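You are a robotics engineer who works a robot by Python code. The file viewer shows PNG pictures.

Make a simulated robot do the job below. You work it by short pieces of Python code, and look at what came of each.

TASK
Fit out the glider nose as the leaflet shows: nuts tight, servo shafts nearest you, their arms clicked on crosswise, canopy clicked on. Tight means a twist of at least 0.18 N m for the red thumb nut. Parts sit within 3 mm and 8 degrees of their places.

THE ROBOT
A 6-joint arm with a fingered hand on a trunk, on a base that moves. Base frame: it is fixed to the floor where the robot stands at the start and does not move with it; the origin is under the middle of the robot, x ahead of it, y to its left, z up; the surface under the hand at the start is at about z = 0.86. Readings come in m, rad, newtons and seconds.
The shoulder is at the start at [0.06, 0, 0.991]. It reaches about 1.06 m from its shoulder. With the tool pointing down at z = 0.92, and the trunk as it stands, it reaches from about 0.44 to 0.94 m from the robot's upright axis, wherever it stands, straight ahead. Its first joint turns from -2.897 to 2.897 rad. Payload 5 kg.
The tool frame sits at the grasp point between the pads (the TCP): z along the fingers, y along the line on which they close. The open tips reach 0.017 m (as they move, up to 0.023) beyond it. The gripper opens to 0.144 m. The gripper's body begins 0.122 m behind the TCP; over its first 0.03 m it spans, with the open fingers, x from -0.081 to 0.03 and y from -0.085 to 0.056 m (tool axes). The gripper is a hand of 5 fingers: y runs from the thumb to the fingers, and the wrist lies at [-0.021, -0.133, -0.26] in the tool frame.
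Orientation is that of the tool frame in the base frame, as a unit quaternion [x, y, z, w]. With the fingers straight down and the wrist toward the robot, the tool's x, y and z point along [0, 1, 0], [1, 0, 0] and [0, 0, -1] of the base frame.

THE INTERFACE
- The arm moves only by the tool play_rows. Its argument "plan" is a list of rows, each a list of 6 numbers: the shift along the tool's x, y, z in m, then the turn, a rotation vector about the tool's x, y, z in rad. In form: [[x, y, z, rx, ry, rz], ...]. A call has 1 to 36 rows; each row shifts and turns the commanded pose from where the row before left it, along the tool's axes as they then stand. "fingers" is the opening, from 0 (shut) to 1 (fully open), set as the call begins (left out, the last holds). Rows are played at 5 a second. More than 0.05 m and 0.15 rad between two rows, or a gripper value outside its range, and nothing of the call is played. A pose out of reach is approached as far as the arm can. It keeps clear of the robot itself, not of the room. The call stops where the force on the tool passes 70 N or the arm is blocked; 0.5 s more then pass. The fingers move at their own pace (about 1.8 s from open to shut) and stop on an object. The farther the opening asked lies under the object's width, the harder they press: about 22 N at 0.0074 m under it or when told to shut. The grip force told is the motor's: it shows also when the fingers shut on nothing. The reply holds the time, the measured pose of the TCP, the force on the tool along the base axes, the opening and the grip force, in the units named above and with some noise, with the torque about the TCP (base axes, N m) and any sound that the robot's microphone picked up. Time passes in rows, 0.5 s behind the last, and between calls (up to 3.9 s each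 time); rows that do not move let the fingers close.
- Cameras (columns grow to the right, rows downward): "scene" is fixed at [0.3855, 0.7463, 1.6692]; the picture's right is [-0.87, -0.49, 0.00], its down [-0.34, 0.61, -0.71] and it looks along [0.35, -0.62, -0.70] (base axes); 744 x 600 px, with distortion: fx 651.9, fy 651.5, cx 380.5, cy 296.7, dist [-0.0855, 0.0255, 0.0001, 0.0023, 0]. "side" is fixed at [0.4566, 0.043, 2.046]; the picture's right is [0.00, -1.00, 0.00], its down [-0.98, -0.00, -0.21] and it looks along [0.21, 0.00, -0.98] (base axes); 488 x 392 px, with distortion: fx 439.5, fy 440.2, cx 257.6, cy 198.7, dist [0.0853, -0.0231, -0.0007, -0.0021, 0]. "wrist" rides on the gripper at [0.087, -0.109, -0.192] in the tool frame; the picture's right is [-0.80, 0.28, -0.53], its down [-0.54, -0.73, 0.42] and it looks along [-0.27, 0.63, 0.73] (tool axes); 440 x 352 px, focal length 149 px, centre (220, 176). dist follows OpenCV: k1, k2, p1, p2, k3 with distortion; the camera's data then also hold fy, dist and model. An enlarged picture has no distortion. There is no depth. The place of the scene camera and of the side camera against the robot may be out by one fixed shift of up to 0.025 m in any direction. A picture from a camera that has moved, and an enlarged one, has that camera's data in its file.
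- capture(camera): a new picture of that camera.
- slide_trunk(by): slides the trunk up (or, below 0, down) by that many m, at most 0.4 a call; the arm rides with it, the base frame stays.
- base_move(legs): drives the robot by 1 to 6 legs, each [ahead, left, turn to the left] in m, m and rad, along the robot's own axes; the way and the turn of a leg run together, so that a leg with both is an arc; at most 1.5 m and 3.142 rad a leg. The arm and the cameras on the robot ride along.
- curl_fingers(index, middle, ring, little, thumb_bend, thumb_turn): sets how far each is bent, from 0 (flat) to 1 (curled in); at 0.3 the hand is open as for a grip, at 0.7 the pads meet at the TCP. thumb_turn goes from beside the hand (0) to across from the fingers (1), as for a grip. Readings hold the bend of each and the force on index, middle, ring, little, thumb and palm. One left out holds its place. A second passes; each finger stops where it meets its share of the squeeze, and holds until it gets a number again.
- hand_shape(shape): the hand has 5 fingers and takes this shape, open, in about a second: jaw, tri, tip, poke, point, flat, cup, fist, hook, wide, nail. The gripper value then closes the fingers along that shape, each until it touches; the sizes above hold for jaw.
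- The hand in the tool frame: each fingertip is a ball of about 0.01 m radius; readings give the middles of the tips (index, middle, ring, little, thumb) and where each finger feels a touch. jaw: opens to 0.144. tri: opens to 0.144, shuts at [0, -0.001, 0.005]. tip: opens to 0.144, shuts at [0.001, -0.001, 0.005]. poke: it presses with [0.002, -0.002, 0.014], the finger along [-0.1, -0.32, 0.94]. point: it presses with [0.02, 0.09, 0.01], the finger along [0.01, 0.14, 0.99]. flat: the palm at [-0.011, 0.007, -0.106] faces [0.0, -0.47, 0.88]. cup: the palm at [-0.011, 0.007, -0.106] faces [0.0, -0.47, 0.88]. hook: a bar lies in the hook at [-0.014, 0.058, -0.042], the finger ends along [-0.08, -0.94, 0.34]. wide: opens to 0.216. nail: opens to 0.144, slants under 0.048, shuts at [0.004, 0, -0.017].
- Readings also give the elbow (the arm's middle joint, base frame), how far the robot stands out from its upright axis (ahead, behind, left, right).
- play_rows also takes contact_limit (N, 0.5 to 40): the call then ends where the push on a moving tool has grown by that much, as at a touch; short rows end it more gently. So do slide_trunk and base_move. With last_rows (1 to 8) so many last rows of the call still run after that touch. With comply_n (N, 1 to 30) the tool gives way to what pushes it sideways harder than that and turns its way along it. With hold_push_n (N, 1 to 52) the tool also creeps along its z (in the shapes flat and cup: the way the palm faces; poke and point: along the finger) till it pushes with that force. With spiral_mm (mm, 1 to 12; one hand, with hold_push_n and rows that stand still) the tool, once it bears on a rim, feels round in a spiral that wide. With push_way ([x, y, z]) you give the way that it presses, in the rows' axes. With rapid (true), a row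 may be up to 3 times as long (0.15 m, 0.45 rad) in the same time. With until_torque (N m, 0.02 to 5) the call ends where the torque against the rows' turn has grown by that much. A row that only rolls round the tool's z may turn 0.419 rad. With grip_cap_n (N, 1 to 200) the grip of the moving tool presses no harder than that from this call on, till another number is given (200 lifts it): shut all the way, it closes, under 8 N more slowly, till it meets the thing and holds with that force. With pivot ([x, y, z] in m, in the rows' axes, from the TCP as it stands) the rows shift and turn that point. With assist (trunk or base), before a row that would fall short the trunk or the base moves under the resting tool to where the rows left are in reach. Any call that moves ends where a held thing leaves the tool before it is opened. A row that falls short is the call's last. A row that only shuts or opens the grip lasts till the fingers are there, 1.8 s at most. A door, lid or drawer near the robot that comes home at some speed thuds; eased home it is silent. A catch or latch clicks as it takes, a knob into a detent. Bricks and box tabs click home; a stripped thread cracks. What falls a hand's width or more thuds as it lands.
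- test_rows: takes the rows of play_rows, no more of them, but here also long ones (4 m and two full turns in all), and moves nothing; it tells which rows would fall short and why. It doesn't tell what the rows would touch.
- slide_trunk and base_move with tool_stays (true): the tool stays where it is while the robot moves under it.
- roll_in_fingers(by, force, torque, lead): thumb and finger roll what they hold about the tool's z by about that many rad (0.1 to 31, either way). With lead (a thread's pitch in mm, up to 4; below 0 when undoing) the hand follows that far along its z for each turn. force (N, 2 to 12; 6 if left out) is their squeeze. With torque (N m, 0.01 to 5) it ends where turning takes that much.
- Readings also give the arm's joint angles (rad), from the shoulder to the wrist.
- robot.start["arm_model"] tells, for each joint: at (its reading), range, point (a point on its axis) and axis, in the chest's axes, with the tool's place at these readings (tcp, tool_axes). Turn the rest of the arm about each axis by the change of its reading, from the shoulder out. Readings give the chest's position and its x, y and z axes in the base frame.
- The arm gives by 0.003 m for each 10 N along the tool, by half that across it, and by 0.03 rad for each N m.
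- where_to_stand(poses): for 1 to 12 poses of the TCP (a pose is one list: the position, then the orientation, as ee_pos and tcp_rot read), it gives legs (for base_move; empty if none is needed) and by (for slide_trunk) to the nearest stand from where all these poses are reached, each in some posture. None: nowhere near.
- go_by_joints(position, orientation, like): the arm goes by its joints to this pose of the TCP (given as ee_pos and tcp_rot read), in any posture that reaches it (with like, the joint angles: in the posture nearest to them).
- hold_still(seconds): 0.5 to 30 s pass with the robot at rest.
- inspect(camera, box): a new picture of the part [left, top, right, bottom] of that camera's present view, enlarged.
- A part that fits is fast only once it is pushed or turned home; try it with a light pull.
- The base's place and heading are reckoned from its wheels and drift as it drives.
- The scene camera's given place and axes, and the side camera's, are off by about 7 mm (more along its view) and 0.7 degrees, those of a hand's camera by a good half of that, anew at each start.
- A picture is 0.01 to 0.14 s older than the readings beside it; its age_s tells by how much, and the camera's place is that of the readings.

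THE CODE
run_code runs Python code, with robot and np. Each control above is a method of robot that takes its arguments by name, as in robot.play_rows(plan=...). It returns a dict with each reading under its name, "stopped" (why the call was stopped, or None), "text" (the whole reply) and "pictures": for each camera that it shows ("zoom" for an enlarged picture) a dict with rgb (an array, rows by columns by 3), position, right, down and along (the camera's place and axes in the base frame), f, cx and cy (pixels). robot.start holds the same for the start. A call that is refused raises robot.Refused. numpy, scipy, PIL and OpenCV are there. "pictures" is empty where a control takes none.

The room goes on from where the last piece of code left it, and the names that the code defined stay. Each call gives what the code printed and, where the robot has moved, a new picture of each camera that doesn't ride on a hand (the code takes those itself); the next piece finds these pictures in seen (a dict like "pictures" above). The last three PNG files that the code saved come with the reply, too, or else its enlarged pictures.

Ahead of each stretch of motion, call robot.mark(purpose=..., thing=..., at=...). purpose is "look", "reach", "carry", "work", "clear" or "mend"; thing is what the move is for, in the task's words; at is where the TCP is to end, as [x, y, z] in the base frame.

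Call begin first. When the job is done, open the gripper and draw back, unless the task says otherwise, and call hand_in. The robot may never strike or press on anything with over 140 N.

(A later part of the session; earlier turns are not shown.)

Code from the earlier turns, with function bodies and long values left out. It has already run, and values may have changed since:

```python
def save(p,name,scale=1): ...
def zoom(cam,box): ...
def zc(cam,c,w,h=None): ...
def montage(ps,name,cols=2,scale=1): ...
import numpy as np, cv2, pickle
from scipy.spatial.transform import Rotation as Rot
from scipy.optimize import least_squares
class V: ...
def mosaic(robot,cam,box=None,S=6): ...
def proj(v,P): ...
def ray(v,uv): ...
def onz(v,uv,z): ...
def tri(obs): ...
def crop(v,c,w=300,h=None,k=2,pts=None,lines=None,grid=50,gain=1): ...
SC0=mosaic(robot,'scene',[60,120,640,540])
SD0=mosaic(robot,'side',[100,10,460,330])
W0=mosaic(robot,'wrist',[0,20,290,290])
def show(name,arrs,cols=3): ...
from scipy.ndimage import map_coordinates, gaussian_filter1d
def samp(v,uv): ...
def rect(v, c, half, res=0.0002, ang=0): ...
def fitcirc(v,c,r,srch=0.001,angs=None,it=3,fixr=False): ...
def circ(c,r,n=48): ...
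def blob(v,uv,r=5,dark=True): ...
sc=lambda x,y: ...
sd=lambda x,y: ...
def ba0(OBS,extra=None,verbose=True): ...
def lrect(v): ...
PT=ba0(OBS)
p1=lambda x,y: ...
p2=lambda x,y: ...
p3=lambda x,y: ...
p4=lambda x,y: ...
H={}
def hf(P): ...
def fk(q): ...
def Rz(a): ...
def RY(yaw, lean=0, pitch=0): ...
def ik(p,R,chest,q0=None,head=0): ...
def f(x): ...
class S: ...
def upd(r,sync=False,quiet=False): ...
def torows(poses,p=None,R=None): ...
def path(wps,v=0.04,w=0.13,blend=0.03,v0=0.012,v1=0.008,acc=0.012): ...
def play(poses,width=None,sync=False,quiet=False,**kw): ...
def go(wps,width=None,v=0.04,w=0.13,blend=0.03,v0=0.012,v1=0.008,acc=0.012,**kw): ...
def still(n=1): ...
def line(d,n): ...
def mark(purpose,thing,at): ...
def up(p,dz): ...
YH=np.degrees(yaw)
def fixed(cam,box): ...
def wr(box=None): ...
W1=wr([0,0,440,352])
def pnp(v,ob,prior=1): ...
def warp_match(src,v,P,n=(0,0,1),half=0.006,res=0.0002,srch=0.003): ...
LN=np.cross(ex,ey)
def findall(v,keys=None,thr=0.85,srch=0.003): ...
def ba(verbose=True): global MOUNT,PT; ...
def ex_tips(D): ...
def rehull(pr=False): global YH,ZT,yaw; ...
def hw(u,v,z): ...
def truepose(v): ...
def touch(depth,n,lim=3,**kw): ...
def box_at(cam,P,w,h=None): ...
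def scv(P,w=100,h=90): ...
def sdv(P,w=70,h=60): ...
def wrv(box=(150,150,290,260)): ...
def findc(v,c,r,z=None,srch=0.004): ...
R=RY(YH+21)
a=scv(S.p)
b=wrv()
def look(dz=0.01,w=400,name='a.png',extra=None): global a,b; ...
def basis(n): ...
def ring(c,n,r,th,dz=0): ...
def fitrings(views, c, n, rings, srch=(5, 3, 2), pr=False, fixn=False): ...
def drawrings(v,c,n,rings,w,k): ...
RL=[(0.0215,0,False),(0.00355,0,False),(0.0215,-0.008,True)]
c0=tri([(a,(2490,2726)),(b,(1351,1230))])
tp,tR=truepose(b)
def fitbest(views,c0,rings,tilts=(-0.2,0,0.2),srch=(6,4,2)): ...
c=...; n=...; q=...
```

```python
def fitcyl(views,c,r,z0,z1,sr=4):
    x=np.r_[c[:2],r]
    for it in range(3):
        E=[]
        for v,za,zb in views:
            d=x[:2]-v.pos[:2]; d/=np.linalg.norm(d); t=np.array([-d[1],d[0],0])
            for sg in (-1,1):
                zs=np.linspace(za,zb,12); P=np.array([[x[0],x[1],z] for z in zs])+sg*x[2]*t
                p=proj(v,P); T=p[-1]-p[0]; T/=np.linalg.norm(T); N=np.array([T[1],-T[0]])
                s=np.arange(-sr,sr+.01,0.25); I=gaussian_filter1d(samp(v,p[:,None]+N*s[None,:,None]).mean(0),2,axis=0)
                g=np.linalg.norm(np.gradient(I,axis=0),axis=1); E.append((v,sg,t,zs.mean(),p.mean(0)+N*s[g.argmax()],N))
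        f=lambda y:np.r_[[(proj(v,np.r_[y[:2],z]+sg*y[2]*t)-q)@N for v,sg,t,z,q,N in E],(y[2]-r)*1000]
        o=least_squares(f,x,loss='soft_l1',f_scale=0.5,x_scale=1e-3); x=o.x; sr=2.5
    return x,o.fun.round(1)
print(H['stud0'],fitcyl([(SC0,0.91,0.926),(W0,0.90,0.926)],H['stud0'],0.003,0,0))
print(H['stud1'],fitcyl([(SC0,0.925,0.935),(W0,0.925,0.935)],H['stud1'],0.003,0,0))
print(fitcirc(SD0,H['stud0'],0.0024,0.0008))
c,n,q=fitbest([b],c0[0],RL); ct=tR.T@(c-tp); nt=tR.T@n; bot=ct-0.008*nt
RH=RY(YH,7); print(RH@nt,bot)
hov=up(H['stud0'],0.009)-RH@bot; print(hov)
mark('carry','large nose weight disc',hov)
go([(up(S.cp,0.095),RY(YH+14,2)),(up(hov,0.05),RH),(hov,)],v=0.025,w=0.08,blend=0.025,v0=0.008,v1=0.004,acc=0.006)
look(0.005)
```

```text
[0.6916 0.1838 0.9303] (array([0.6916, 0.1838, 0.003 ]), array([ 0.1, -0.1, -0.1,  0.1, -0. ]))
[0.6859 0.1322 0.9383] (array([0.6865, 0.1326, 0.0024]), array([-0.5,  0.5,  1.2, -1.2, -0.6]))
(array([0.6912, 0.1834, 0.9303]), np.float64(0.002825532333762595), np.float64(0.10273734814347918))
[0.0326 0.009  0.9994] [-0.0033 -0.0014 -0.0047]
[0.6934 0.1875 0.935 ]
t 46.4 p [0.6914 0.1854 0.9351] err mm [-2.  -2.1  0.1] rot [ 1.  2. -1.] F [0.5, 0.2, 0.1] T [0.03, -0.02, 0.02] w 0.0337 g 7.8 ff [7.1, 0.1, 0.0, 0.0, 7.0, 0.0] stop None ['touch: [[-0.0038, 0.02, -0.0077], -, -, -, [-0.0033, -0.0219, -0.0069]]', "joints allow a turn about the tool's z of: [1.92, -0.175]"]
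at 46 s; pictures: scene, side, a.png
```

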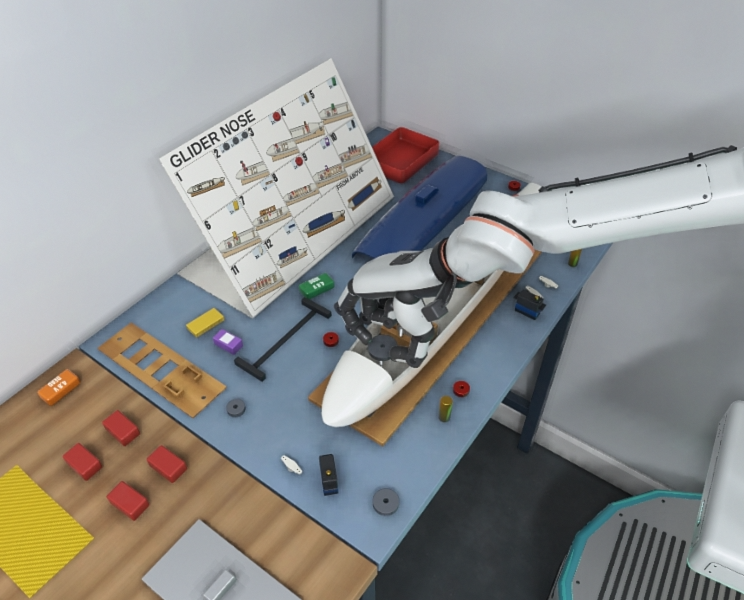

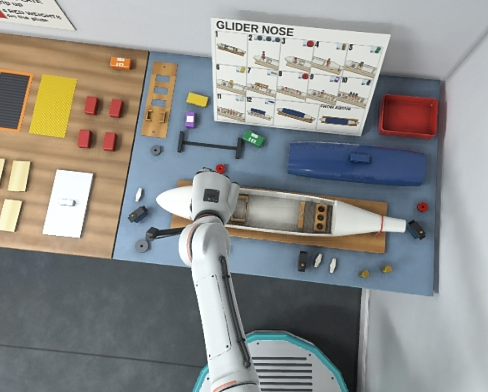

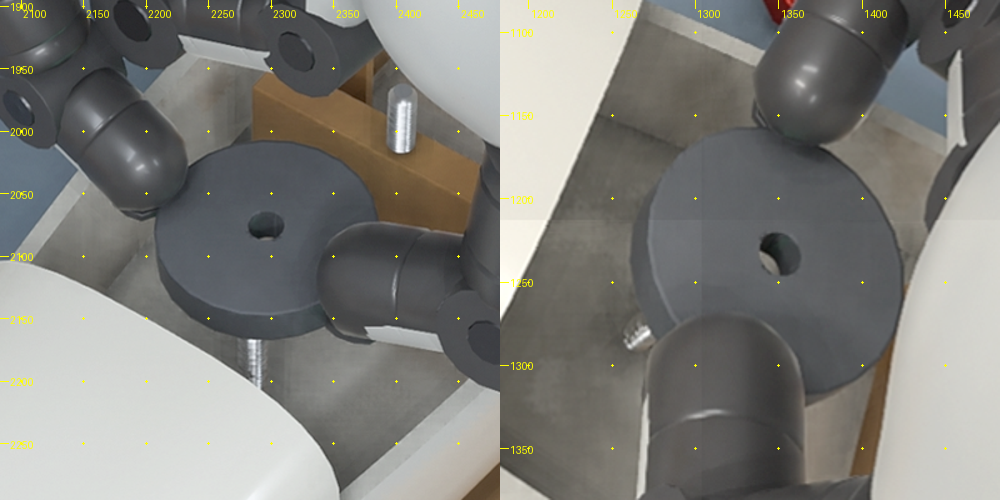

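```python
def patch(v,P,half=0.005,res=0.0004):
    g=np.arange(-half,half+1e-6,res); A,B=np.meshgrid(g,g)
    I=samp(v,proj(v,P+np.stack([A,B,0*A],-1))); I=I-I.mean((0,1)); return I/ (np.linalg.norm(I)+1e-6)
gray=cv2.cvtColor(SD0.rgb,cv2.COLOR_RGB2GRAY); m=np.zeros_like(gray); m[320:1750,660:2650]=1; m[300:820,1270:2320]=0; m[1330:,2180:]=0
cs=cv2.goodFeaturesToTrack(cv2.GaussianBlur(gray,(0,0),1.5),400,0.02,18,mask=m,blockSize=7)[:,0]
G={}
for uv in cs:
    zs=np.arange(0.856,0.955,0.0005); sc_=[(patch(SD0,P)*patch(SC0,P)).sum() for z in zs[::4] for P in [onz(SD0,uv,z)]]
    z0=zs[::4][int(np.argmax(sc_))]; zz=np.arange(z0-0.002,z0+0.002,0.0002); s2=[(patch(SD0,P)*patch(SC0,P)).sum() for z in zz for P in [onz(SD0,uv,z)]]
    P=onz(SD0,uv,zz[int(np.argmax(s2))])
    if max(s2)<0.9: continue
    ok=False
    for w in (W0,W1):
        q,s=warp_match(SD0,w,P,half=0.005,res=0.0003,srch=0.0018)
        if s>0.88 and np.linalg.norm(q-proj(w,P))<1.0: ok=True
    if ok: G['G_%d'%len(G)]=P
print(len(cs),len(G))
im=crop(SD0,(1650,1040),2000,1440,k=0.5,grid=0,pts=proj(SD0,np.array(list(G.values()))))
def wloc(box=(40,30,330,330),pr=True,extra=None):
    v=wrv(box); v.pos0,v.R0,v.rp,v.rR=v.pos.copy(),v.R.copy(),v.pos0,v.R0
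    LM={k:PT[k] for k in PT if k.startswith(('L_','arm','nut','disc','rack')) and k not in GONE}; LM.update(G)
    for it in range(2):
        ob={}
        for k,P in LM.items():
            if ((P-v.pos)@v.R)[2]<0.05: continue
            uv=proj(v,P)
            if not(box[0]*6+20<uv[0]<box[2]*6-20 and box[1]*6+20<uv[1]<box[3]*6-20): continue
            sr=0.004 if it==0 else 0.0015
            if k.startswith('L_'): q,s=warp_match(SD0,v,P,LN,0.009,0.0004,sr+0.002)
            elif k.startswith('arm'): q,s=warp_match(SD0,v,P,half=0.0024,res=0.00015,srch=0.0016)
            elif k.startswith('G_'): q,s=warp_match(SD0,v,P,half=0.005,res=0.0003,srch=sr)
            else: q,s=warp_match(SD0,v,P,half=0.011 if k.startswith('rack') else 0.007,res=0.0003,srch=sr)
            if s>0.86: ob[k]=q
        ks=list(ob); Pw=np.array([LM[k] for k in ks]); U=np.array([ob[k] for k in ks])
        def f(x):
            v.pos=v.pos0+x[:3]; v.R=Rot.from_rotvec(x[3:]).as_matrix()@v.R0
            return np.r_[(proj(v,Pw)-U).ravel() if len(ks) else [],x[:3]/0.004*0.4,x[3:]/0.008*0.4]
        o=least_squares(f,np.zeros(6),loss='cauchy',f_scale=0.5,x_scale=0.001); f(o.x)
    v.ob=ob; e=np.linalg.norm(o.fun[:-6].reshape(-1,2),axis=1)
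    cov=np.linalg.inv(o.jac.T@o.jac)*0.35**2
    if pr: print('wloc n',len(ks),'good',int((e<1).sum()),'med',np.median(e).round(2),'dx',(o.x*1000).round(1),'sd',(np.sqrt(np.diag(cov))*1000).round(2)[:3],'tool-reading',((truepose(v)[0]-S.p)*1000).round(1),'tool-cmd',((truepose(v)[0]-S.cp)*1000).round(1))
    return v
GONE={'discL'}
b=wloc()
c0=tri([(a,(2296,2076)),(b,(1350,1234))]); print(c0)
tp,tR=truepose(b)
for vs in ([a],[b],[a,b]):
    c,n,q=fitbest(vs,c0[0],RL,(-0.12,0.12)); print(c,n,q,tR.T@(c-tp),tR.T@n,'bottom-stud',(c-0.008*n-H['stud0'])*1000)
show('a.png',[im],1)
show('b.png',[drawrings(a,c,n,RL,250,2),drawrings(b,c,n,RL,200,2.5)],2)
```

```text
181 44
wloc n 38 good 36 med 0.26 dx [-0.1 -1.2  0.6  1.1  2.  -0.4] sd [0.08 0.12 0.1 ] tool-reading [-0.1  0.2 -0.8] tool-cmd [-2.  -1.9 -0.7]
(array([0.6907, 0.1803, 0.9426]), [array([-0.1, -0.2]), array([-0.1,  0.1])])
[0.6874 0.1866 0.9511] [0.0237 0.0558 0.9982] 0.8932584269662921 [ 0.0026 -0.0041 -0.0165] [ 0.1801  0.0133 -0.9836] bottom-stud [-4.4237  2.3258 12.8256]
[0.6894 0.1815 0.9457] [0.0311 0.0588 0.9978] 0.8263157894736842 [-0.0029 -0.0016 -0.0118] [ 0.1838  0.0203 -0.9828] bottom-stud [-2.4873 -2.8063  7.4313]
[0.6908 0.1804 0.9428] [0.0129 0.0761 0.997 ] 0.7758620689655172 [-0.0041  0.     -0.009 ] [ 0.1989  0.0004 -0.98  ] bottom-stud [-0.8903 -4.0169  4.5774]
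at 46 s; pictures: a.png, b.png
```

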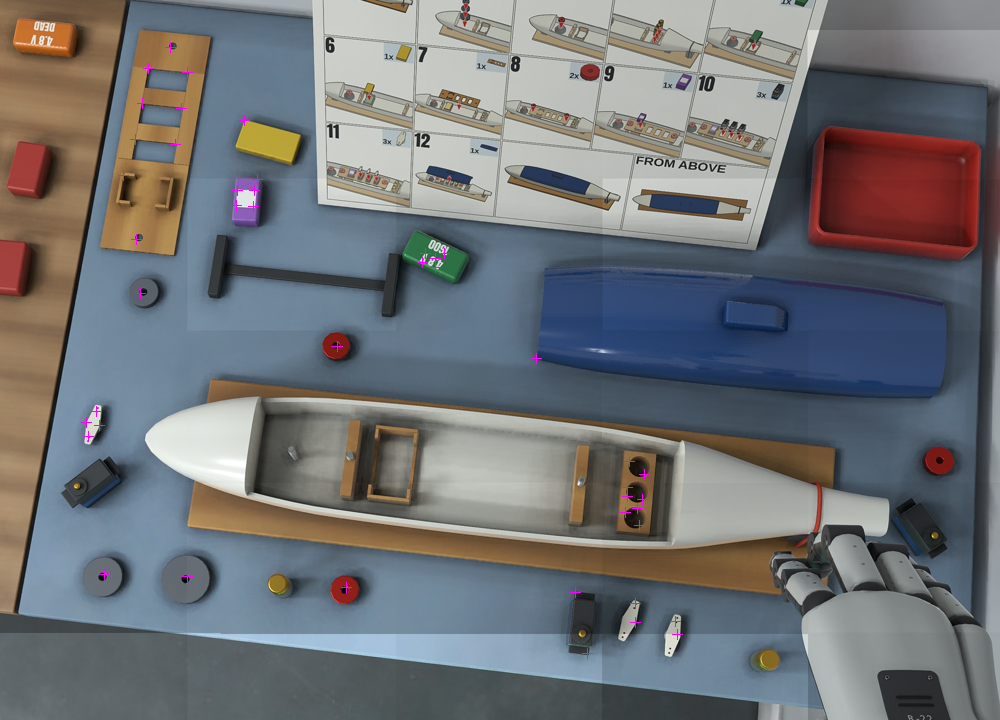

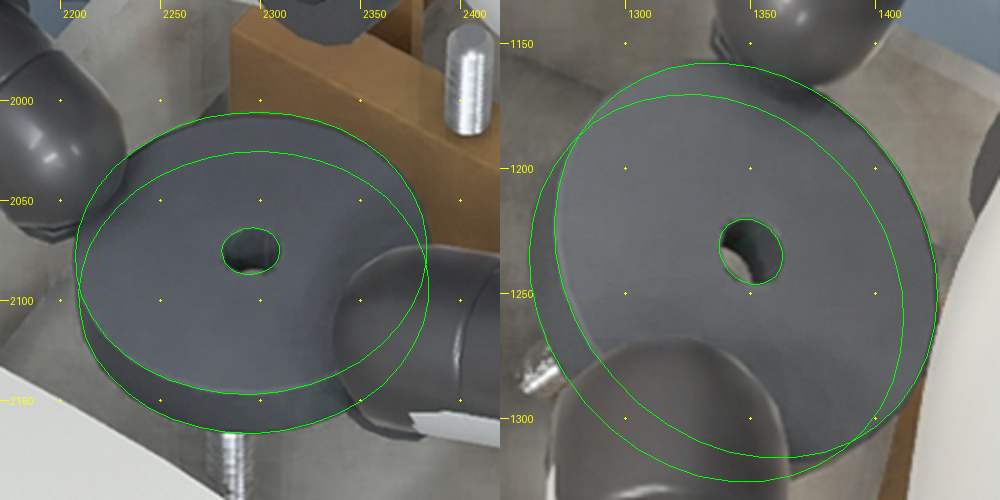

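```python
RL=[(0.02178,0,False),(0.00357,0,False),(0.02178,-0.008,True)]
def meas(rings,c0,n0,tgt,th=0.008,box=(60,30,330,300),w=250):
    global a,b,c,n,tp,tR
    a=scv(c0,70,70); b=wloc(box); tp,tR=truepose(b)
    c,n,q=fitrings([a,b],c0,n0,rings,(8,5,3,2))
    err=c-th*n-tgt
    print('c',c,'n',n,'q',round(q,2),'tool',tR.T@(c-tp),'err mm',(err*1000).round(2))
    show('a.png',[drawrings(a,c,n,rings,w,400/w),drawrings(b,c,n,rings,int(w*.8),400/int(w*.8))],2)
    return err
d=np.array([0.0010,0.0042,-0.002])
play(line(d,2))
err=meas(RL,c+d,n,H['stud0'])
```

```text
t 47.2 p [0.6928 0.1887 0.932 ] err mm [-1.6 -3.  -1. ] rot [ 1.  2. -1.] F [0.2, -1.1, -0.1] T [0.0, -0.01, -0.02] w 0.0337 g 8.3 ff [7.0, 0.1, 0.1, 0.0, 7.0, 0.0] stop None ['touch: [[-0.0036, 0.0203, -0.0083], -, -, -, [-0.0039, -0.0212, -0.0065]]', "joints allow a turn about the tool's z of: [1.92, -0.175]"]
wloc n 34 good 33 med 0.27 dx [ 0.6 -1.   1.6  0.5  1.6  0.3] sd [0.11 0.29 0.35] tool-reading [ 0.2  0.6 -0.4] tool-cmd [-1.3 -2.4 -1.4]
c [0.6924 0.1842 0.9406] n [0.0251 0.0543 0.9982] q 0.84 tool [-0.004  -0.0001 -0.0095] err mm [ 0.56 -0.07  2.38]
at 47 s; pictures: scene, side, a.png
```

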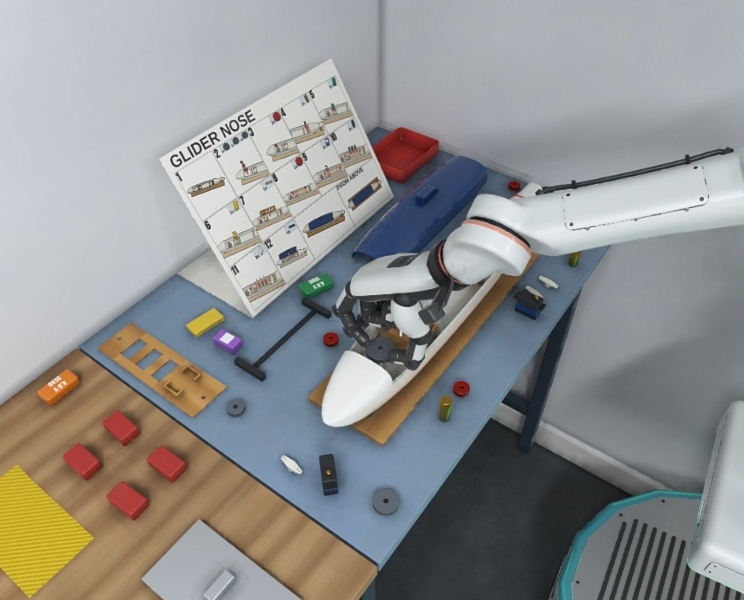

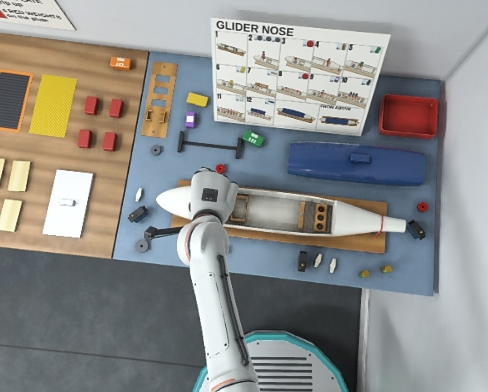

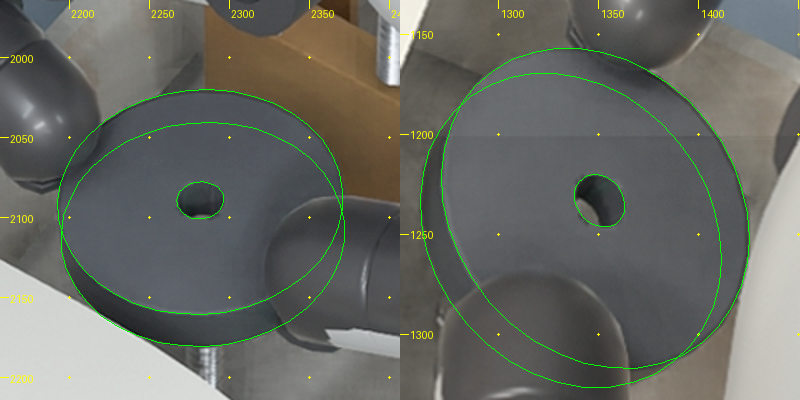

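```python
def descend(depth,step=0.002,lim=2.5,first=(0,0,0),**kw):
    p0=S.cp+np.array(first,float); R_=S.cR.copy(); n_=int(np.ceil(depth/step))
    r=play([(up(p0,-depth*(i+1)/n_),R_) for i in range(n_)],contact_limit=lim,**kw)
    if r['stopped']: S.cR=R_; S.cp=np.array([p0[0],p0[1],S.p[2]])
    return r
mark('carry','large nose weight disc',up(S.cp,-0.02))
descend(0.022,first=(-0.0006,0,0))
look(0.005)
```

```text
t 50.0 p [0.6923 0.1893 0.9144] err mm [0. 0. 0.] rot [0. 0. 0.] F [1.0, -1.2, -0.9] T [0.03, 0.04, -0.05] w 0.0334 g 8.1 ff [6.4, 0.1, 0.0, 0.0, 6.0, 0.1] stop stopped in row 11: the force on the tool changed by as much as was asked; the commanded pose now lies on the row's line, as far along as the tool got ['touch: [[-0.0032, 0.0204, -0.0086], -, -, -, [-0.0026, -0.0213, -0.0059]]', "joints allow a turn about the tool's z of: [1.92, 0.0]", "stopped in row 11: the force on the tool changed by as much as was asked; the commanded pose now lies on the row's line, as far along as the tool got"]
at 50 s; pictures: scene, side, a.png
```

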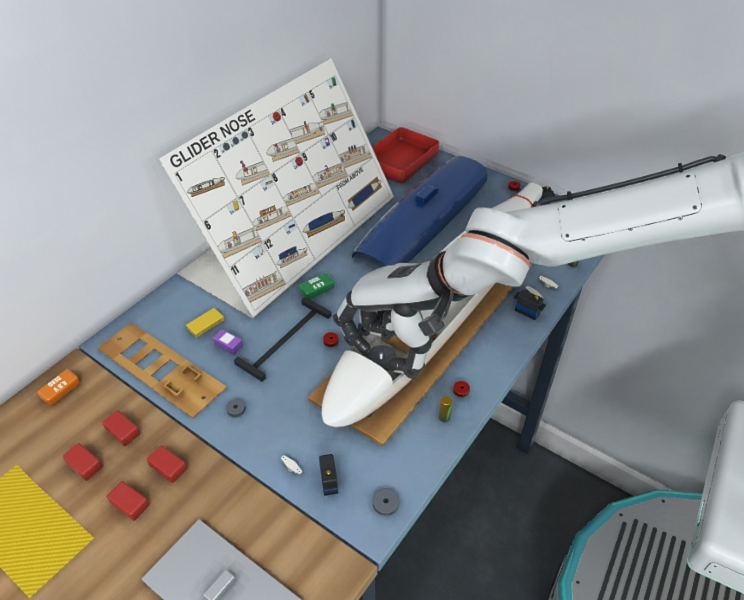

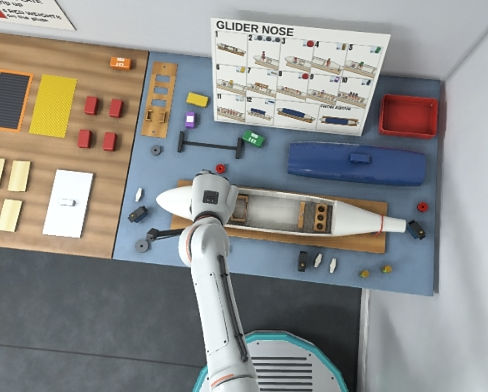

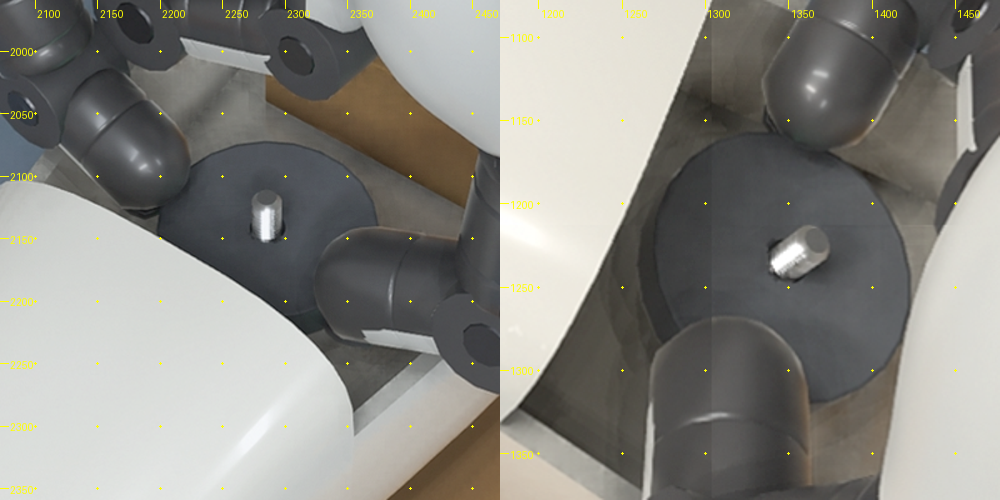

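```python
BIAS=np.array([0.001,0.0013,0])
R=RY(-40); gM=PT['discM'].copy(); gM[2]=0.8540; gM=gM-R@np.array([-0.0035,-0.001,0])+BIAS
mark('clear','large nose weight disc',up(S.cp,0.06))
play([(up(S.cp,0.001),S.cR),(up(S.cp,0.002),S.cR),(up(S.cp,0.003),S.cR)],width=0.043)
mark('reach','middle nose weight disc',gM)
go([(up(S.cp,0.07),RY(YH-5,3)),(up(gM,0.11),R),(up(gM,0.013),)],v=0.035,w=0.1,blend=0.03,v0=0.008,v1=0.005,acc=0.008); print(S.tips[[0,4]])
b=wloc((60,30,330,300)); tp,tR=truepose(b); print(tR.T@(PT['discM']-tp))
a=scv(S.p); a2=sdv(H['stud0'])
show('a.png',[crop(a,proj(a,S.p),600,k=0.75,gain=1.3),crop(b,proj(b,S.p),450,k=1,gain=1.3),crop(a2,proj(a2,H['stud0']),300,k=1.5,gain=1.3)],3)
```

```text
t 51.0 p [0.6914 0.1909 0.9166] err mm [-2.4 -0.8 -0.8] rot [ 1.  2. -1.] F [-0.5, 1.1, 0.8] T [-0.03, 0.02, -0.02] w 0.0408 g 0.0 ff [0.0, 0.0, 0.0, 0.0, 0.0, 0.0] stop None ["joints allow a turn about the tool's z of: [1.92, 0.0]"]
t 54.5 p [0.5899 0.3612 0.8662] err mm [-0.2 -0.4 -0.8] rot [-1. -3. -5.] F [0.7, -0.5, 0.2] T [-0.02, 0.01, -0.02] w 0.0427 g 0.1 ff [0.0, 0.0, 0.1, 0.0, 0.0, 0.1] stop None ["joints allow a turn about the tool's z of: [1.222, -1.047]"]
[[ 0.0028  0.0316 -0.0155]
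 [ 0.0026 -0.0336 -0.0184]]
wloc n 44 good 42 med 0.27 dx [-0.3  0.2  0.4 -0.2  0.1 -0.7] sd [0.11 0.1  0.19] tool-reading [-0.4 -0.6 -1.4] tool-cmd [-0.6 -1.  -2.2]
[-0.004  -0.0011 -0.0017]
at 54 s; pictures: scene, side, a.png
```

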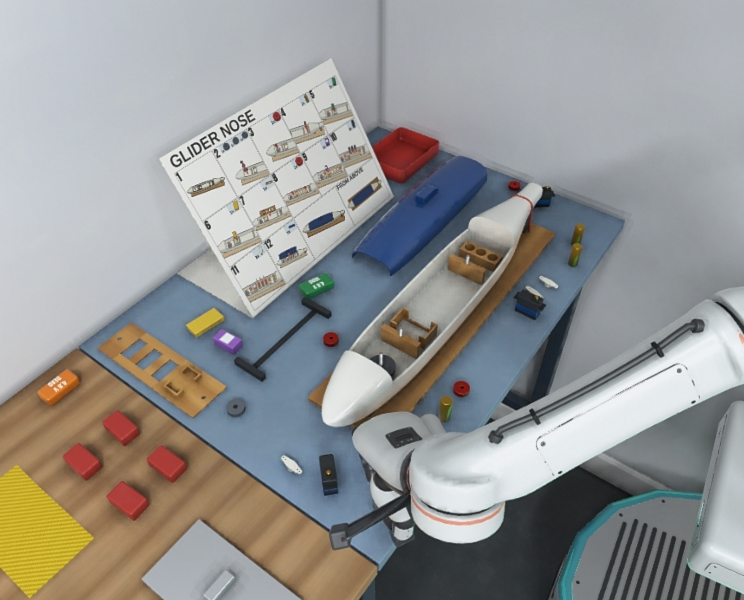

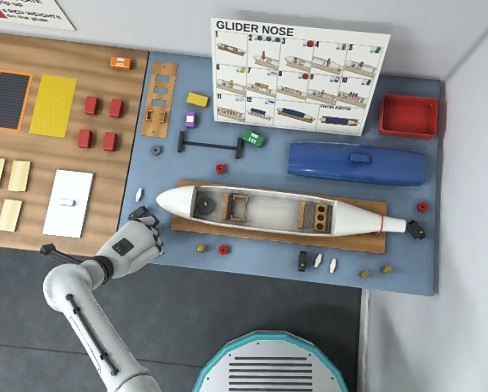

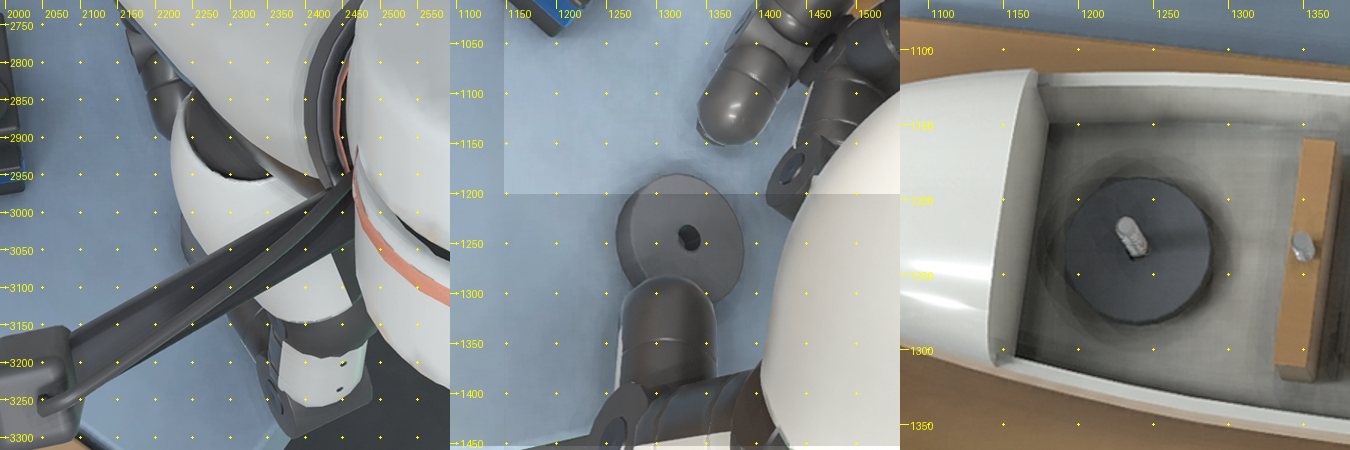

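```python
GONE|={'discM'}
def dropG(c,r):
    for k in list(G):
        if np.linalg.norm(G[k][:2]-np.array(c)[:2])<r: G.pop(k)
dropG(PT['discL'],0.03); dropG(PT['discM'],0.03)
def tinfo():
    print('  tips',S.tips[[0,4]].tolist())
def pick(cap=8,push=3,lift=(0.002,0.005,0.010,0.018,0.026),thing='',at=None):
    r=play(still(2),width=0,grip_cap_n=cap,hold_push_n=push); tinfo(); S.cp[2]=S.p[2]-0.0005
    mark('carry',thing,at)
    r=play([(up(S.cp,z),S.cR) for z in lift]); tinfo()
descend(0.015,step=0.0025,first=(-0.0003,-0.0004,0))
pick(thing='middle nose weight disc',at=up(H['stud0'],-0.015))
b=wrv(); tp,tR=truepose(b); RM=[(0.01778,0,False),(0.00357,0,False),(0.01778,-0.008,True)]
c,n,q=fitbest([b],tp+tR@[-0.004,0,-0.0095],RM,(-0.15,0,0.15),(10,6,3,2)); ct=tR.T@(c-tp); nt=tR.T@n; print(ct,nt,q)
show('a.png',[drawrings(b,c,n,RM,200,2.5)],1)
```

```text
t 56.4 p [0.5888 0.3603 0.8543] err mm [0. 0. 0.] rot [0. 0. 0.] F [0.1, 0.1, 3.5] T [-0.05, -0.08, -0.03] w 0.0424 g 0.0 ff [2.6, 0.1, 0.0, 0.0, 0.1, 0.0] stop stopped in row 6: the force on the tool changed by as much as was asked; the commanded pose now lies on the row's line, as far along as the tool got ['touch: [[0.0065, 0.0267, -0.0065], -, -, -, -]', "joints allow a turn about the tool's z of: [1.222, -1.047]", "stopped in row 6: the force on the tool changed by as much as was asked; the commanded pose now lies on the row's line, as far along as the tool got"]
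t 58.7 p [0.5887 0.3604 0.854 ] err mm [-1.1 -0.8 -0.3] rot [-1. -3. -6.] F [0.8, -0.4, 3.7] T [0.02, -0.02, 0.02] w 0.028 g 8.1 ff [7.1, 0.0, 0.1, 0.0, 6.2, 0.0] stop None ['mean force: [-0.19, -0.68, 3.13]', 'touch: [[0.0003, 0.0156, -0.0089], -, -, -, [0.0025, -0.0182, -0.0141]]', "joints allow a turn about the tool's z of: [1.222, -1.047]"]
  tips [[0.0041, 0.0236, -0.016], [0.0026, -0.026, -0.018]]
t 60.2 p [0.5873 0.3589 0.8797] err mm [-2.5 -2.3  0.2] rot [-1. -3. -8.] F [-0.2, 0.4, -0.3] T [-0.02, 0.03, -0.01] w 0.0255 g 7.8 ff [5.5, 0.1, 0.0, 0.1, 5.4, 0.0] stop None ['touch: [[-0.0031, 0.0153, -0.0068], -, -, -, [-0.0024, -0.018, -0.0073]]', "joints allow a turn about the tool's z of: [1.222, -1.047]"]
  tips [[0.0039, 0.022, -0.0156], [0.0026, -0.026, -0.018]]
[-0.0037 -0.0016 -0.0085] [-0.0766  0.0273 -0.9967] 0.8918918918918919
at 60 s; pictures: scene, side, a.png
```

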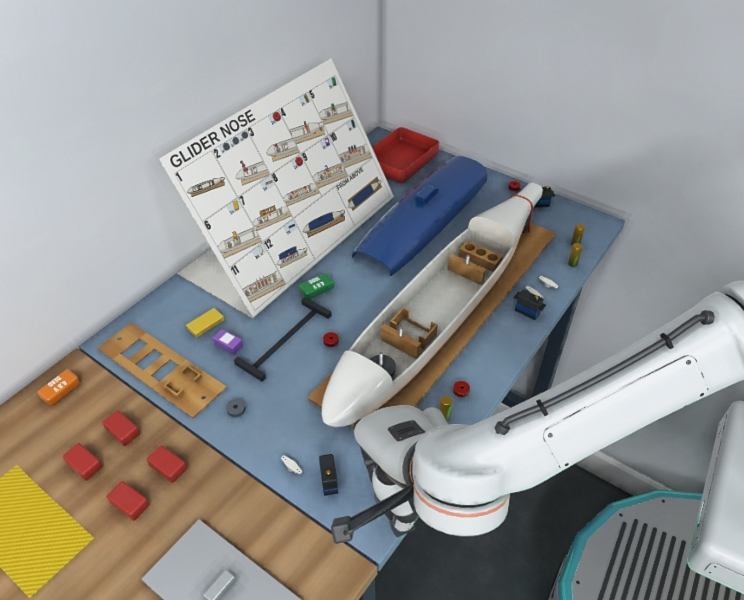

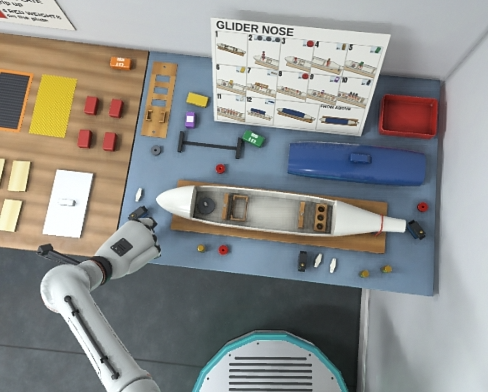

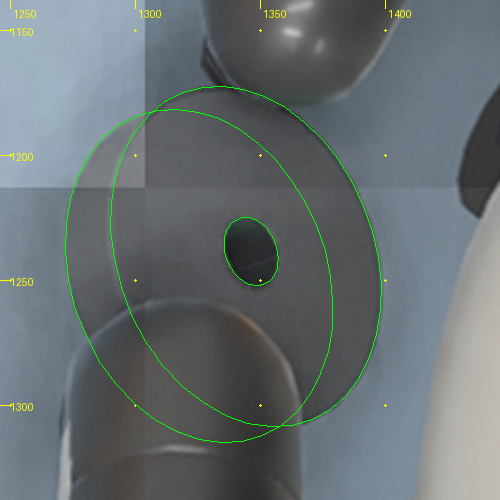

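```python
RH=RY(YH,-1); bot=ct-0.008*nt
hov=up(H['stud0'],0.0055)-RH@bot+[0.0017,0.0021,0.0007]
go([(up(S.cp,0.095),RY(-35)),(up(hov,0.05),RH),(hov,)],v=0.028,w=0.09,blend=0.025,v0=0.008,v1=0.004,acc=0.006)
err=meas(RM,hov+RH@ct-[0.0017,0.0021,0.0007],RH@nt,H['stud0'])
```

```text
t 64.0 p [0.6922 0.1877 0.9343] err mm [-3.2 -1.1 -1.5] rot [ 1.  2. -2.] F [0.5, 0.0, -0.6] T [0.03, -0.02, 0.01] w 0.0251 g 9.0 ff [6.8, 0.0, 0.1, 0.0, 7.0, 0.0] stop None ['touch: [[-0.003, 0.0152, -0.0067], -, -, -, [-0.0017, -0.0179, -0.0067]]', "joints allow a turn about the tool's z of: [1.745, -2.269]"]
wloc n 44 good 41 med 0.29 dx [-0.5  0.9  0.6 -0.3  0.9 -0.9] sd [0.07 0.18 0.15] tool-reading [ 0.3 -0.1  0.8] tool-cmd [-2.9 -1.2 -0.8]
c [0.6907 0.1841 0.943 ] n [-0.012  -0.049   0.9987] q 0.84 tool [-0.0038 -0.0015 -0.0079] err mm [-0.81  0.69  4.77]
at 64 s; pictures: scene, side, a.png
```

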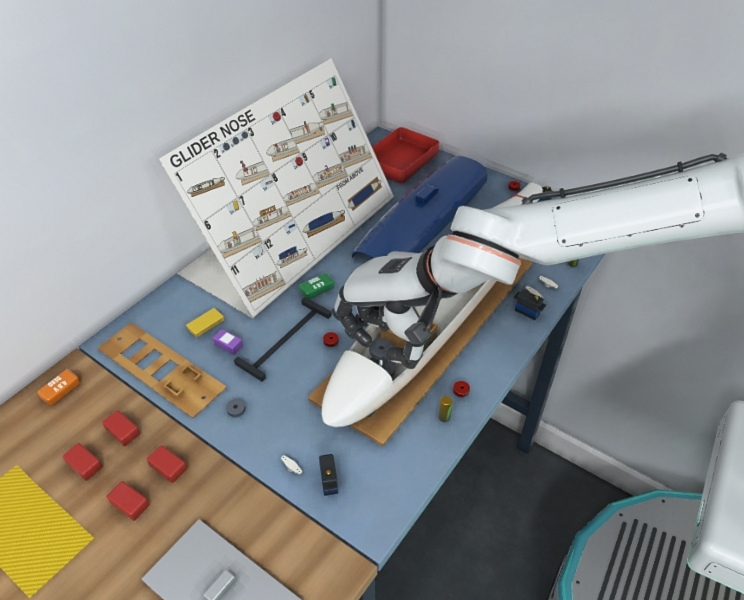

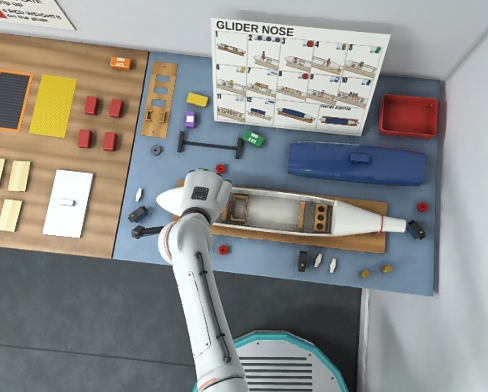

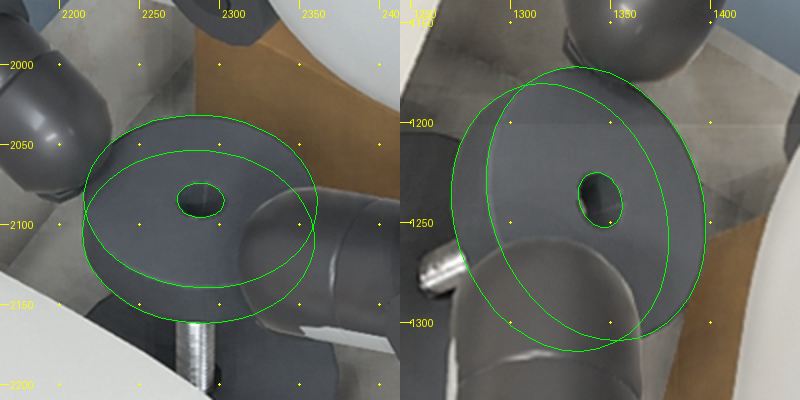

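```python
d=np.array([0.0007,-0.0009,-0.0028]); play(line(d,2))
err=meas(RM,c+d,n,H['stud0'])
if np.hypot(err[0],err[1])<0.0008:
    mark('carry','middle nose weight disc',up(S.cp,-0.02))
    descend(0.021,step=0.0025,first=(-err[0]*0.7,-err[1]*0.7,0)); look(0.005,name='b.png')
```

```text
t 64.6 p [0.6944 0.1864 0.9333] err mm [-1.7 -1.5  0.3] rot [ 2.  3. -5.] F [0.6, -0.3, -0.7] T [-0.03, 0.04, -0.02] w 0.0251 g 8.0 ff [6.7, 0.0, 0.1, 0.0, 7.0, 0.0] stop None ['touch: [[-0.0032, 0.0152, -0.0062], -, -, -, [-0.0013, -0.0179, -0.0056]]', "joints allow a turn about the tool's z of: [1.745, -2.269]"]
wloc n 43 good 41 med 0.32 dx [ 0.4 -0.3  0.4  1.1  0.7  0.8] sd [0.07 0.18 0.15] tool-reading [-0.5  0.4 -0.7] tool-cmd [-2.2 -1.1 -0.5]
c [0.6922 0.1832 0.9401] n [-0.0135 -0.0469  0.9988] q 0.83 tool [-0.0039 -0.0013 -0.0075] err mm [ 0.74 -0.28  1.91]
t 66.3 p [0.6926 0.1877 0.9233] err mm [0. 0. 0.] rot [0. 0. 0.] F [0.3, 1.8, -1.6] T [0.05, -0.01, 0.0] w 0.0255 g 8.1 ff [7.1, 0.1, 0.0, 0.1, 6.9, 0.1] stop stopped in row 6: the force on the tool changed by as much as was asked; the commanded pose now lies on the row's line, as far along as the tool got ['touch: [[-0.0029, 0.0149, -0.0074], -, -, -, [-0.0019, -0.0174, -0.0053]]', "joints allow a turn about the tool's z of: [1.745, -0.349]", "stopped in row 6: the force on the tool changed by as much as was asked; the commanded pose now lies on the row's line, as far along as the tool got"]
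at 66 s; pictures: scene, side, a.png, b.png
```

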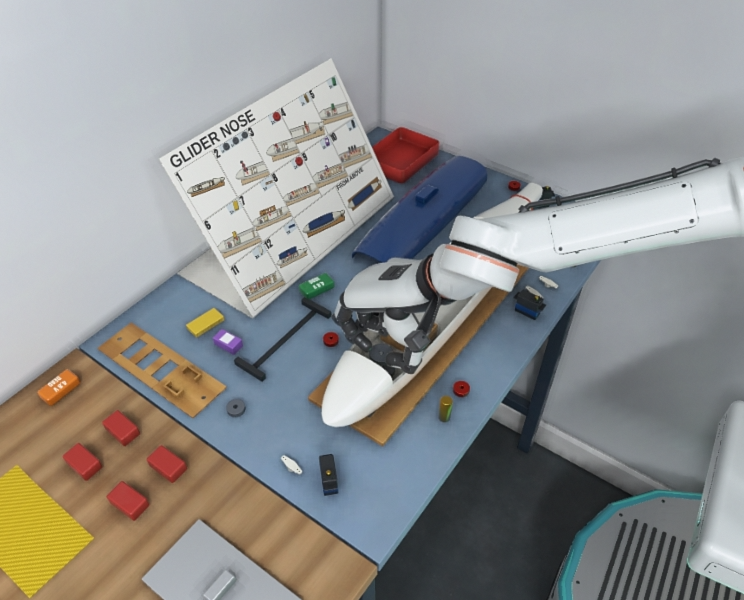

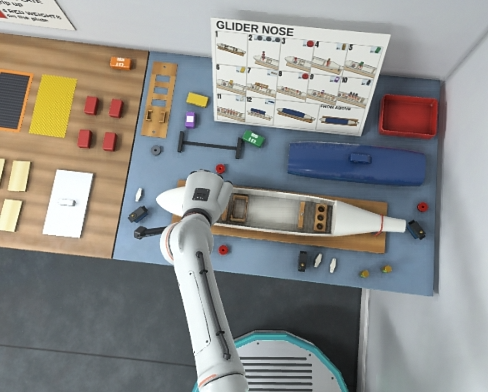

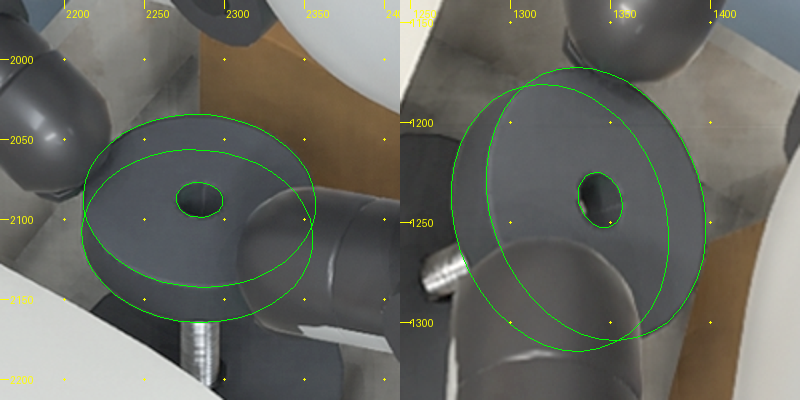

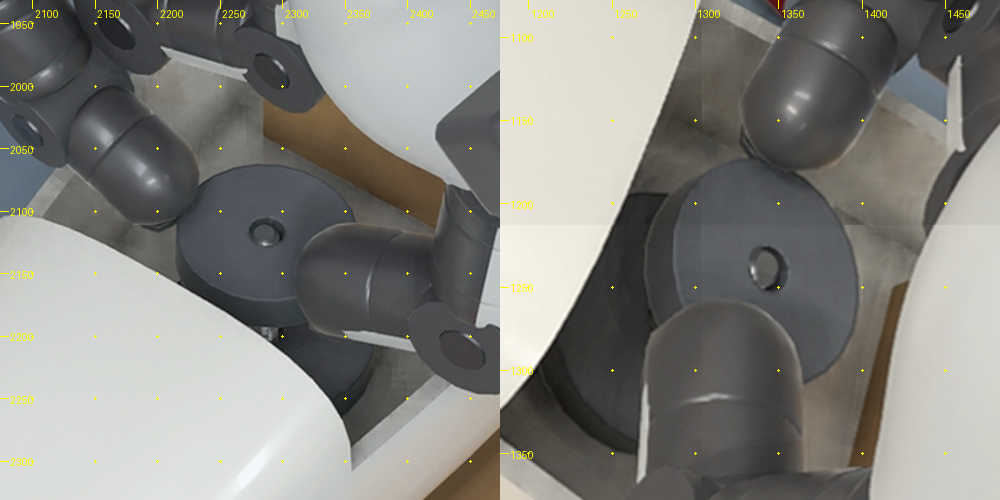

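```python
descend(0.010,step=0.0025,lim=3.5)
R=RY(5); gS=PT['discS'].copy(); gS[2]=0.8540; gS=gS-R@np.array([-0.003,-0.001,0])+BIAS
mark('clear','middle nose weight disc',up(S.cp,0.06))
play([(up(S.cp,0.001),S.cR),(up(S.cp,0.002),S.cR),(up(S.cp,0.003),S.cR)],width=0.034)
mark('reach','small nose weight disc',gS)
P=path([(up(S.cp,0.07),RY(YH)),(up(gS,0.10),R),(up(gS,0.013),)],v=0.035,w=0.1,blend=0.03,v0=0.008,v1=0.005,acc=0.008)
print(robot.test_rows(plan=torows(P))['text'].split('\n')[0]); play(P); tinfo()
b=wloc((60,30,330,300)); tp,tR=truepose(b); print(tR.T@(PT['discS']-tp))
a=scv(S.p); a2=sdv(H['stud0'])
show('a.png',[crop(a,proj(a,S.p),600,k=0.75,gain=1.3),crop(b,proj(b,S.p),450,k=1,gain=1.3),crop(a2,proj(a2,H['stud0']),300,k=1.5,gain=1.3)],3)
```

```text
t 67.5 p [0.6927 0.1856 0.9125] err mm [-2.9 -2.5 -0.8] rot [ 2.  3. -5.] F [-0.4, 2.1, 0.8] T [-0.01, 0.02, 0.02] w 0.0255 g 7.8 ff [7.0, 0.0, 0.0, 0.1, 7.2, 0.0] stop None ['touch: [[-0.0033, 0.0156, -0.008], -, -, -, [-0.0025, -0.0174, -0.0062]]', "joints allow a turn about the tool's z of: [1.745, -0.175]"]
t 68.6 p [0.6931 0.1858 0.9151] err mm [-2.5 -2.3 -1.2] rot [ 1.  2. -5.] F [0.0, 0.1, -0.3] T [-0.01, 0.0, 0.01] w 0.0322 g 0.2 ff [0.1, 0.0, 0.0, 0.0, 0.1, 0.1] stop None ["joints allow a turn about the tool's z of: [1.745, -0.349]"]
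every row is in reach
t 72.0 p [0.8559 0.3381 0.8662] err mm [-1.4 -2.7 -0.8] rot [ 0. -3.  2.] F [0.5, -0.5, -0.5] T [-0.02, -0.01, -0.01] w 0.0345 g 0.1 ff [0.0, 0.0, 0.0, 0.1, 0.0, 0.0] stop None ["joints allow a turn about the tool's z of: [0.349, -0.698]"]
  tips [[0.0032, 0.0276, -0.0159], [0.0026, -0.029, -0.0181]]
wloc n 12 good 9 med 0.37 dx [-0.6 -1.1  2.7  2.9  1.4  0.7] sd [0.29 1.12 0.5 ] tool-reading [ 0.   0.3 -0. ] tool-cmd [-1.3 -2.4 -0.8]
[-0.002  -0.0006 -0.0003]
at 72 s; pictures: scene, side, a.png
```

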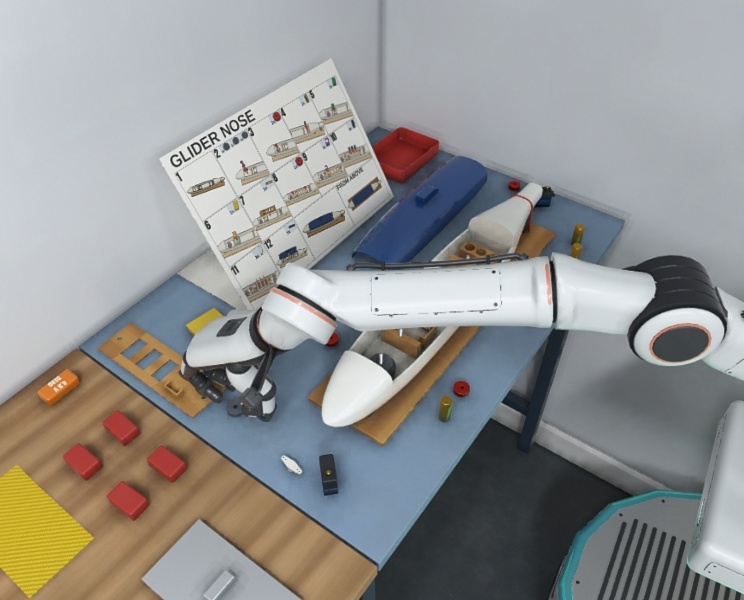

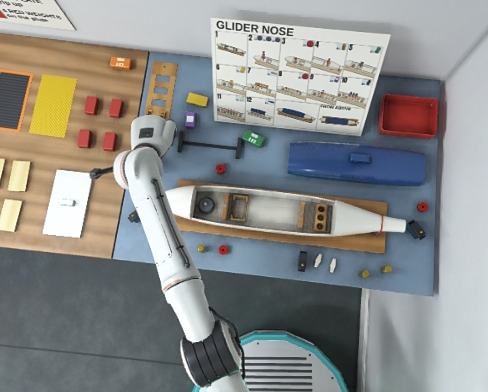

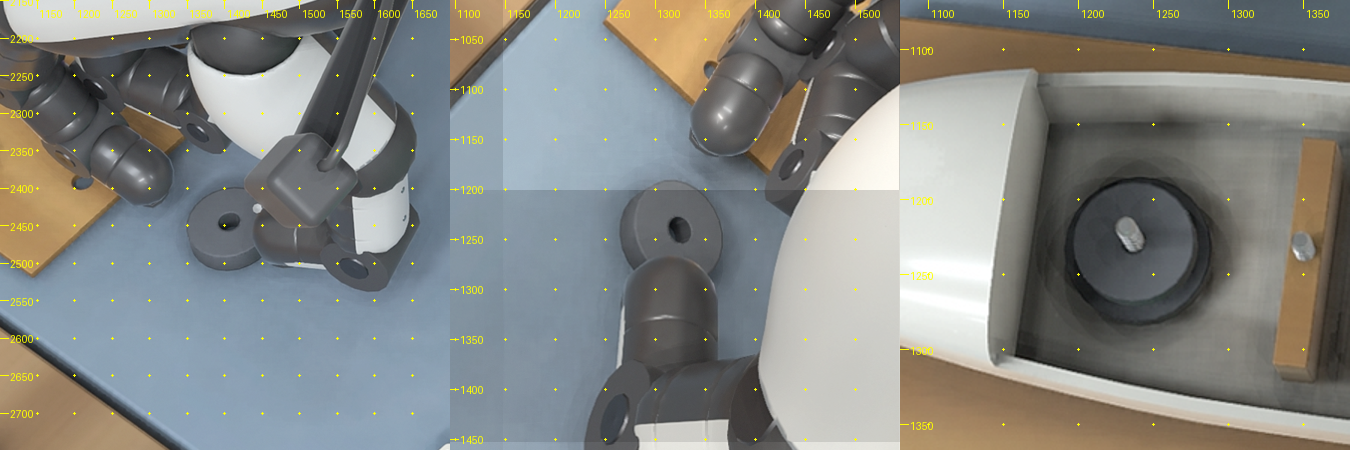

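```python
GONE|={'discS'}; dropG(PT['discS'],0.02)
descend(0.015,step=0.0025,first=S.cR@[0.0009,0.0002,0],lim=3)
pick(cap=7,thing='small nose weight disc',at=up(H['stud0'],-0.015))
b=wrv(); tp,tR=truepose(b); RS=[(0.01385,0,False),(0.00357,0,False),(0.01385,-0.008,True)]
c,n,q=fitbest([b],tp+tR@[-0.003,-0.001,-0.0085],RS,(-0.2,0,0.2),(10,6,3,2)); ct=tR.T@(c-tp); nt=tR.T@n; print(ct,nt,q)
show('a.png',[drawrings(b,c,n,RS,200,2.5)],1)
```

```text
t 74.1 p [0.856  0.3393 0.8545] err mm [0. 0. 0.] rot [0. 0. 0.] F [0.1, 0.6, 2.4] T [0.03, -0.04, 0.0] w 0.0345 g 0.1 ff [2.2, 0.0, 0.0, 0.0, 0.0, 0.0] stop stopped in row 6: the force on the tool changed by as much as was asked; the commanded pose now lies on the row's line, as far along as the tool got ['touch: [[0.0074, 0.0215, -0.0048], -, -, -, -]', "joints allow a turn about the tool's z of: [0.349, -0.698]", "stopped in row 6: the force on the tool changed by as much as was asked; the commanded pose now lies on the row's line, as far along as the tool got"]
t 76.2 p [0.8557 0.3391 0.8544] err mm [-1.7 -2.6 -0.1] rot [ 2. -7. -1.] F [0.2, -0.1, 3.0] T [0.03, -0.02, -0.01] w 0.0195 g 6.8 ff [7.3, 0.0, 0.0, 0.0, 5.7, 0.0] stop None ['mean force: [0.65, 0.05, 3.11]', 'touch: [[0.003, 0.0109, -0.0101], -, -, -, [0.0009, -0.0151, -0.0125]]', "joints allow a turn about the tool's z of: [0.349, -0.698]"]
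  tips [[0.004, 0.0178, -0.016], [0.0036, -0.0228, -0.0184]]
t 77.5 p [0.856  0.3394 0.8787] err mm [-1.4 -2.3 -1.2] rot [ 2. -4. -1.] F [0.2, 0.6, -0.4] T [0.03, 0.02, -0.04] w 0.0186 g 7.2 ff [4.9, 0.0, 0.0, 0.0, 5.3, 0.1] stop None ['touch: [[0.0008, 0.0109, -0.0102], -, -, -, [-0.0019, -0.0149, -0.009]]', "joints allow a turn about the tool's z of: [0.349, -0.698]"]
  tips [[0.0039, 0.0195, -0.0152], [0.0036, -0.0228, -0.0184]]
[-0.0033 -0.0018 -0.012 ] [ 0.011   0.0205 -0.9997] 0.8387096774193549
at 78 s; pictures: scene, side, a.png
```

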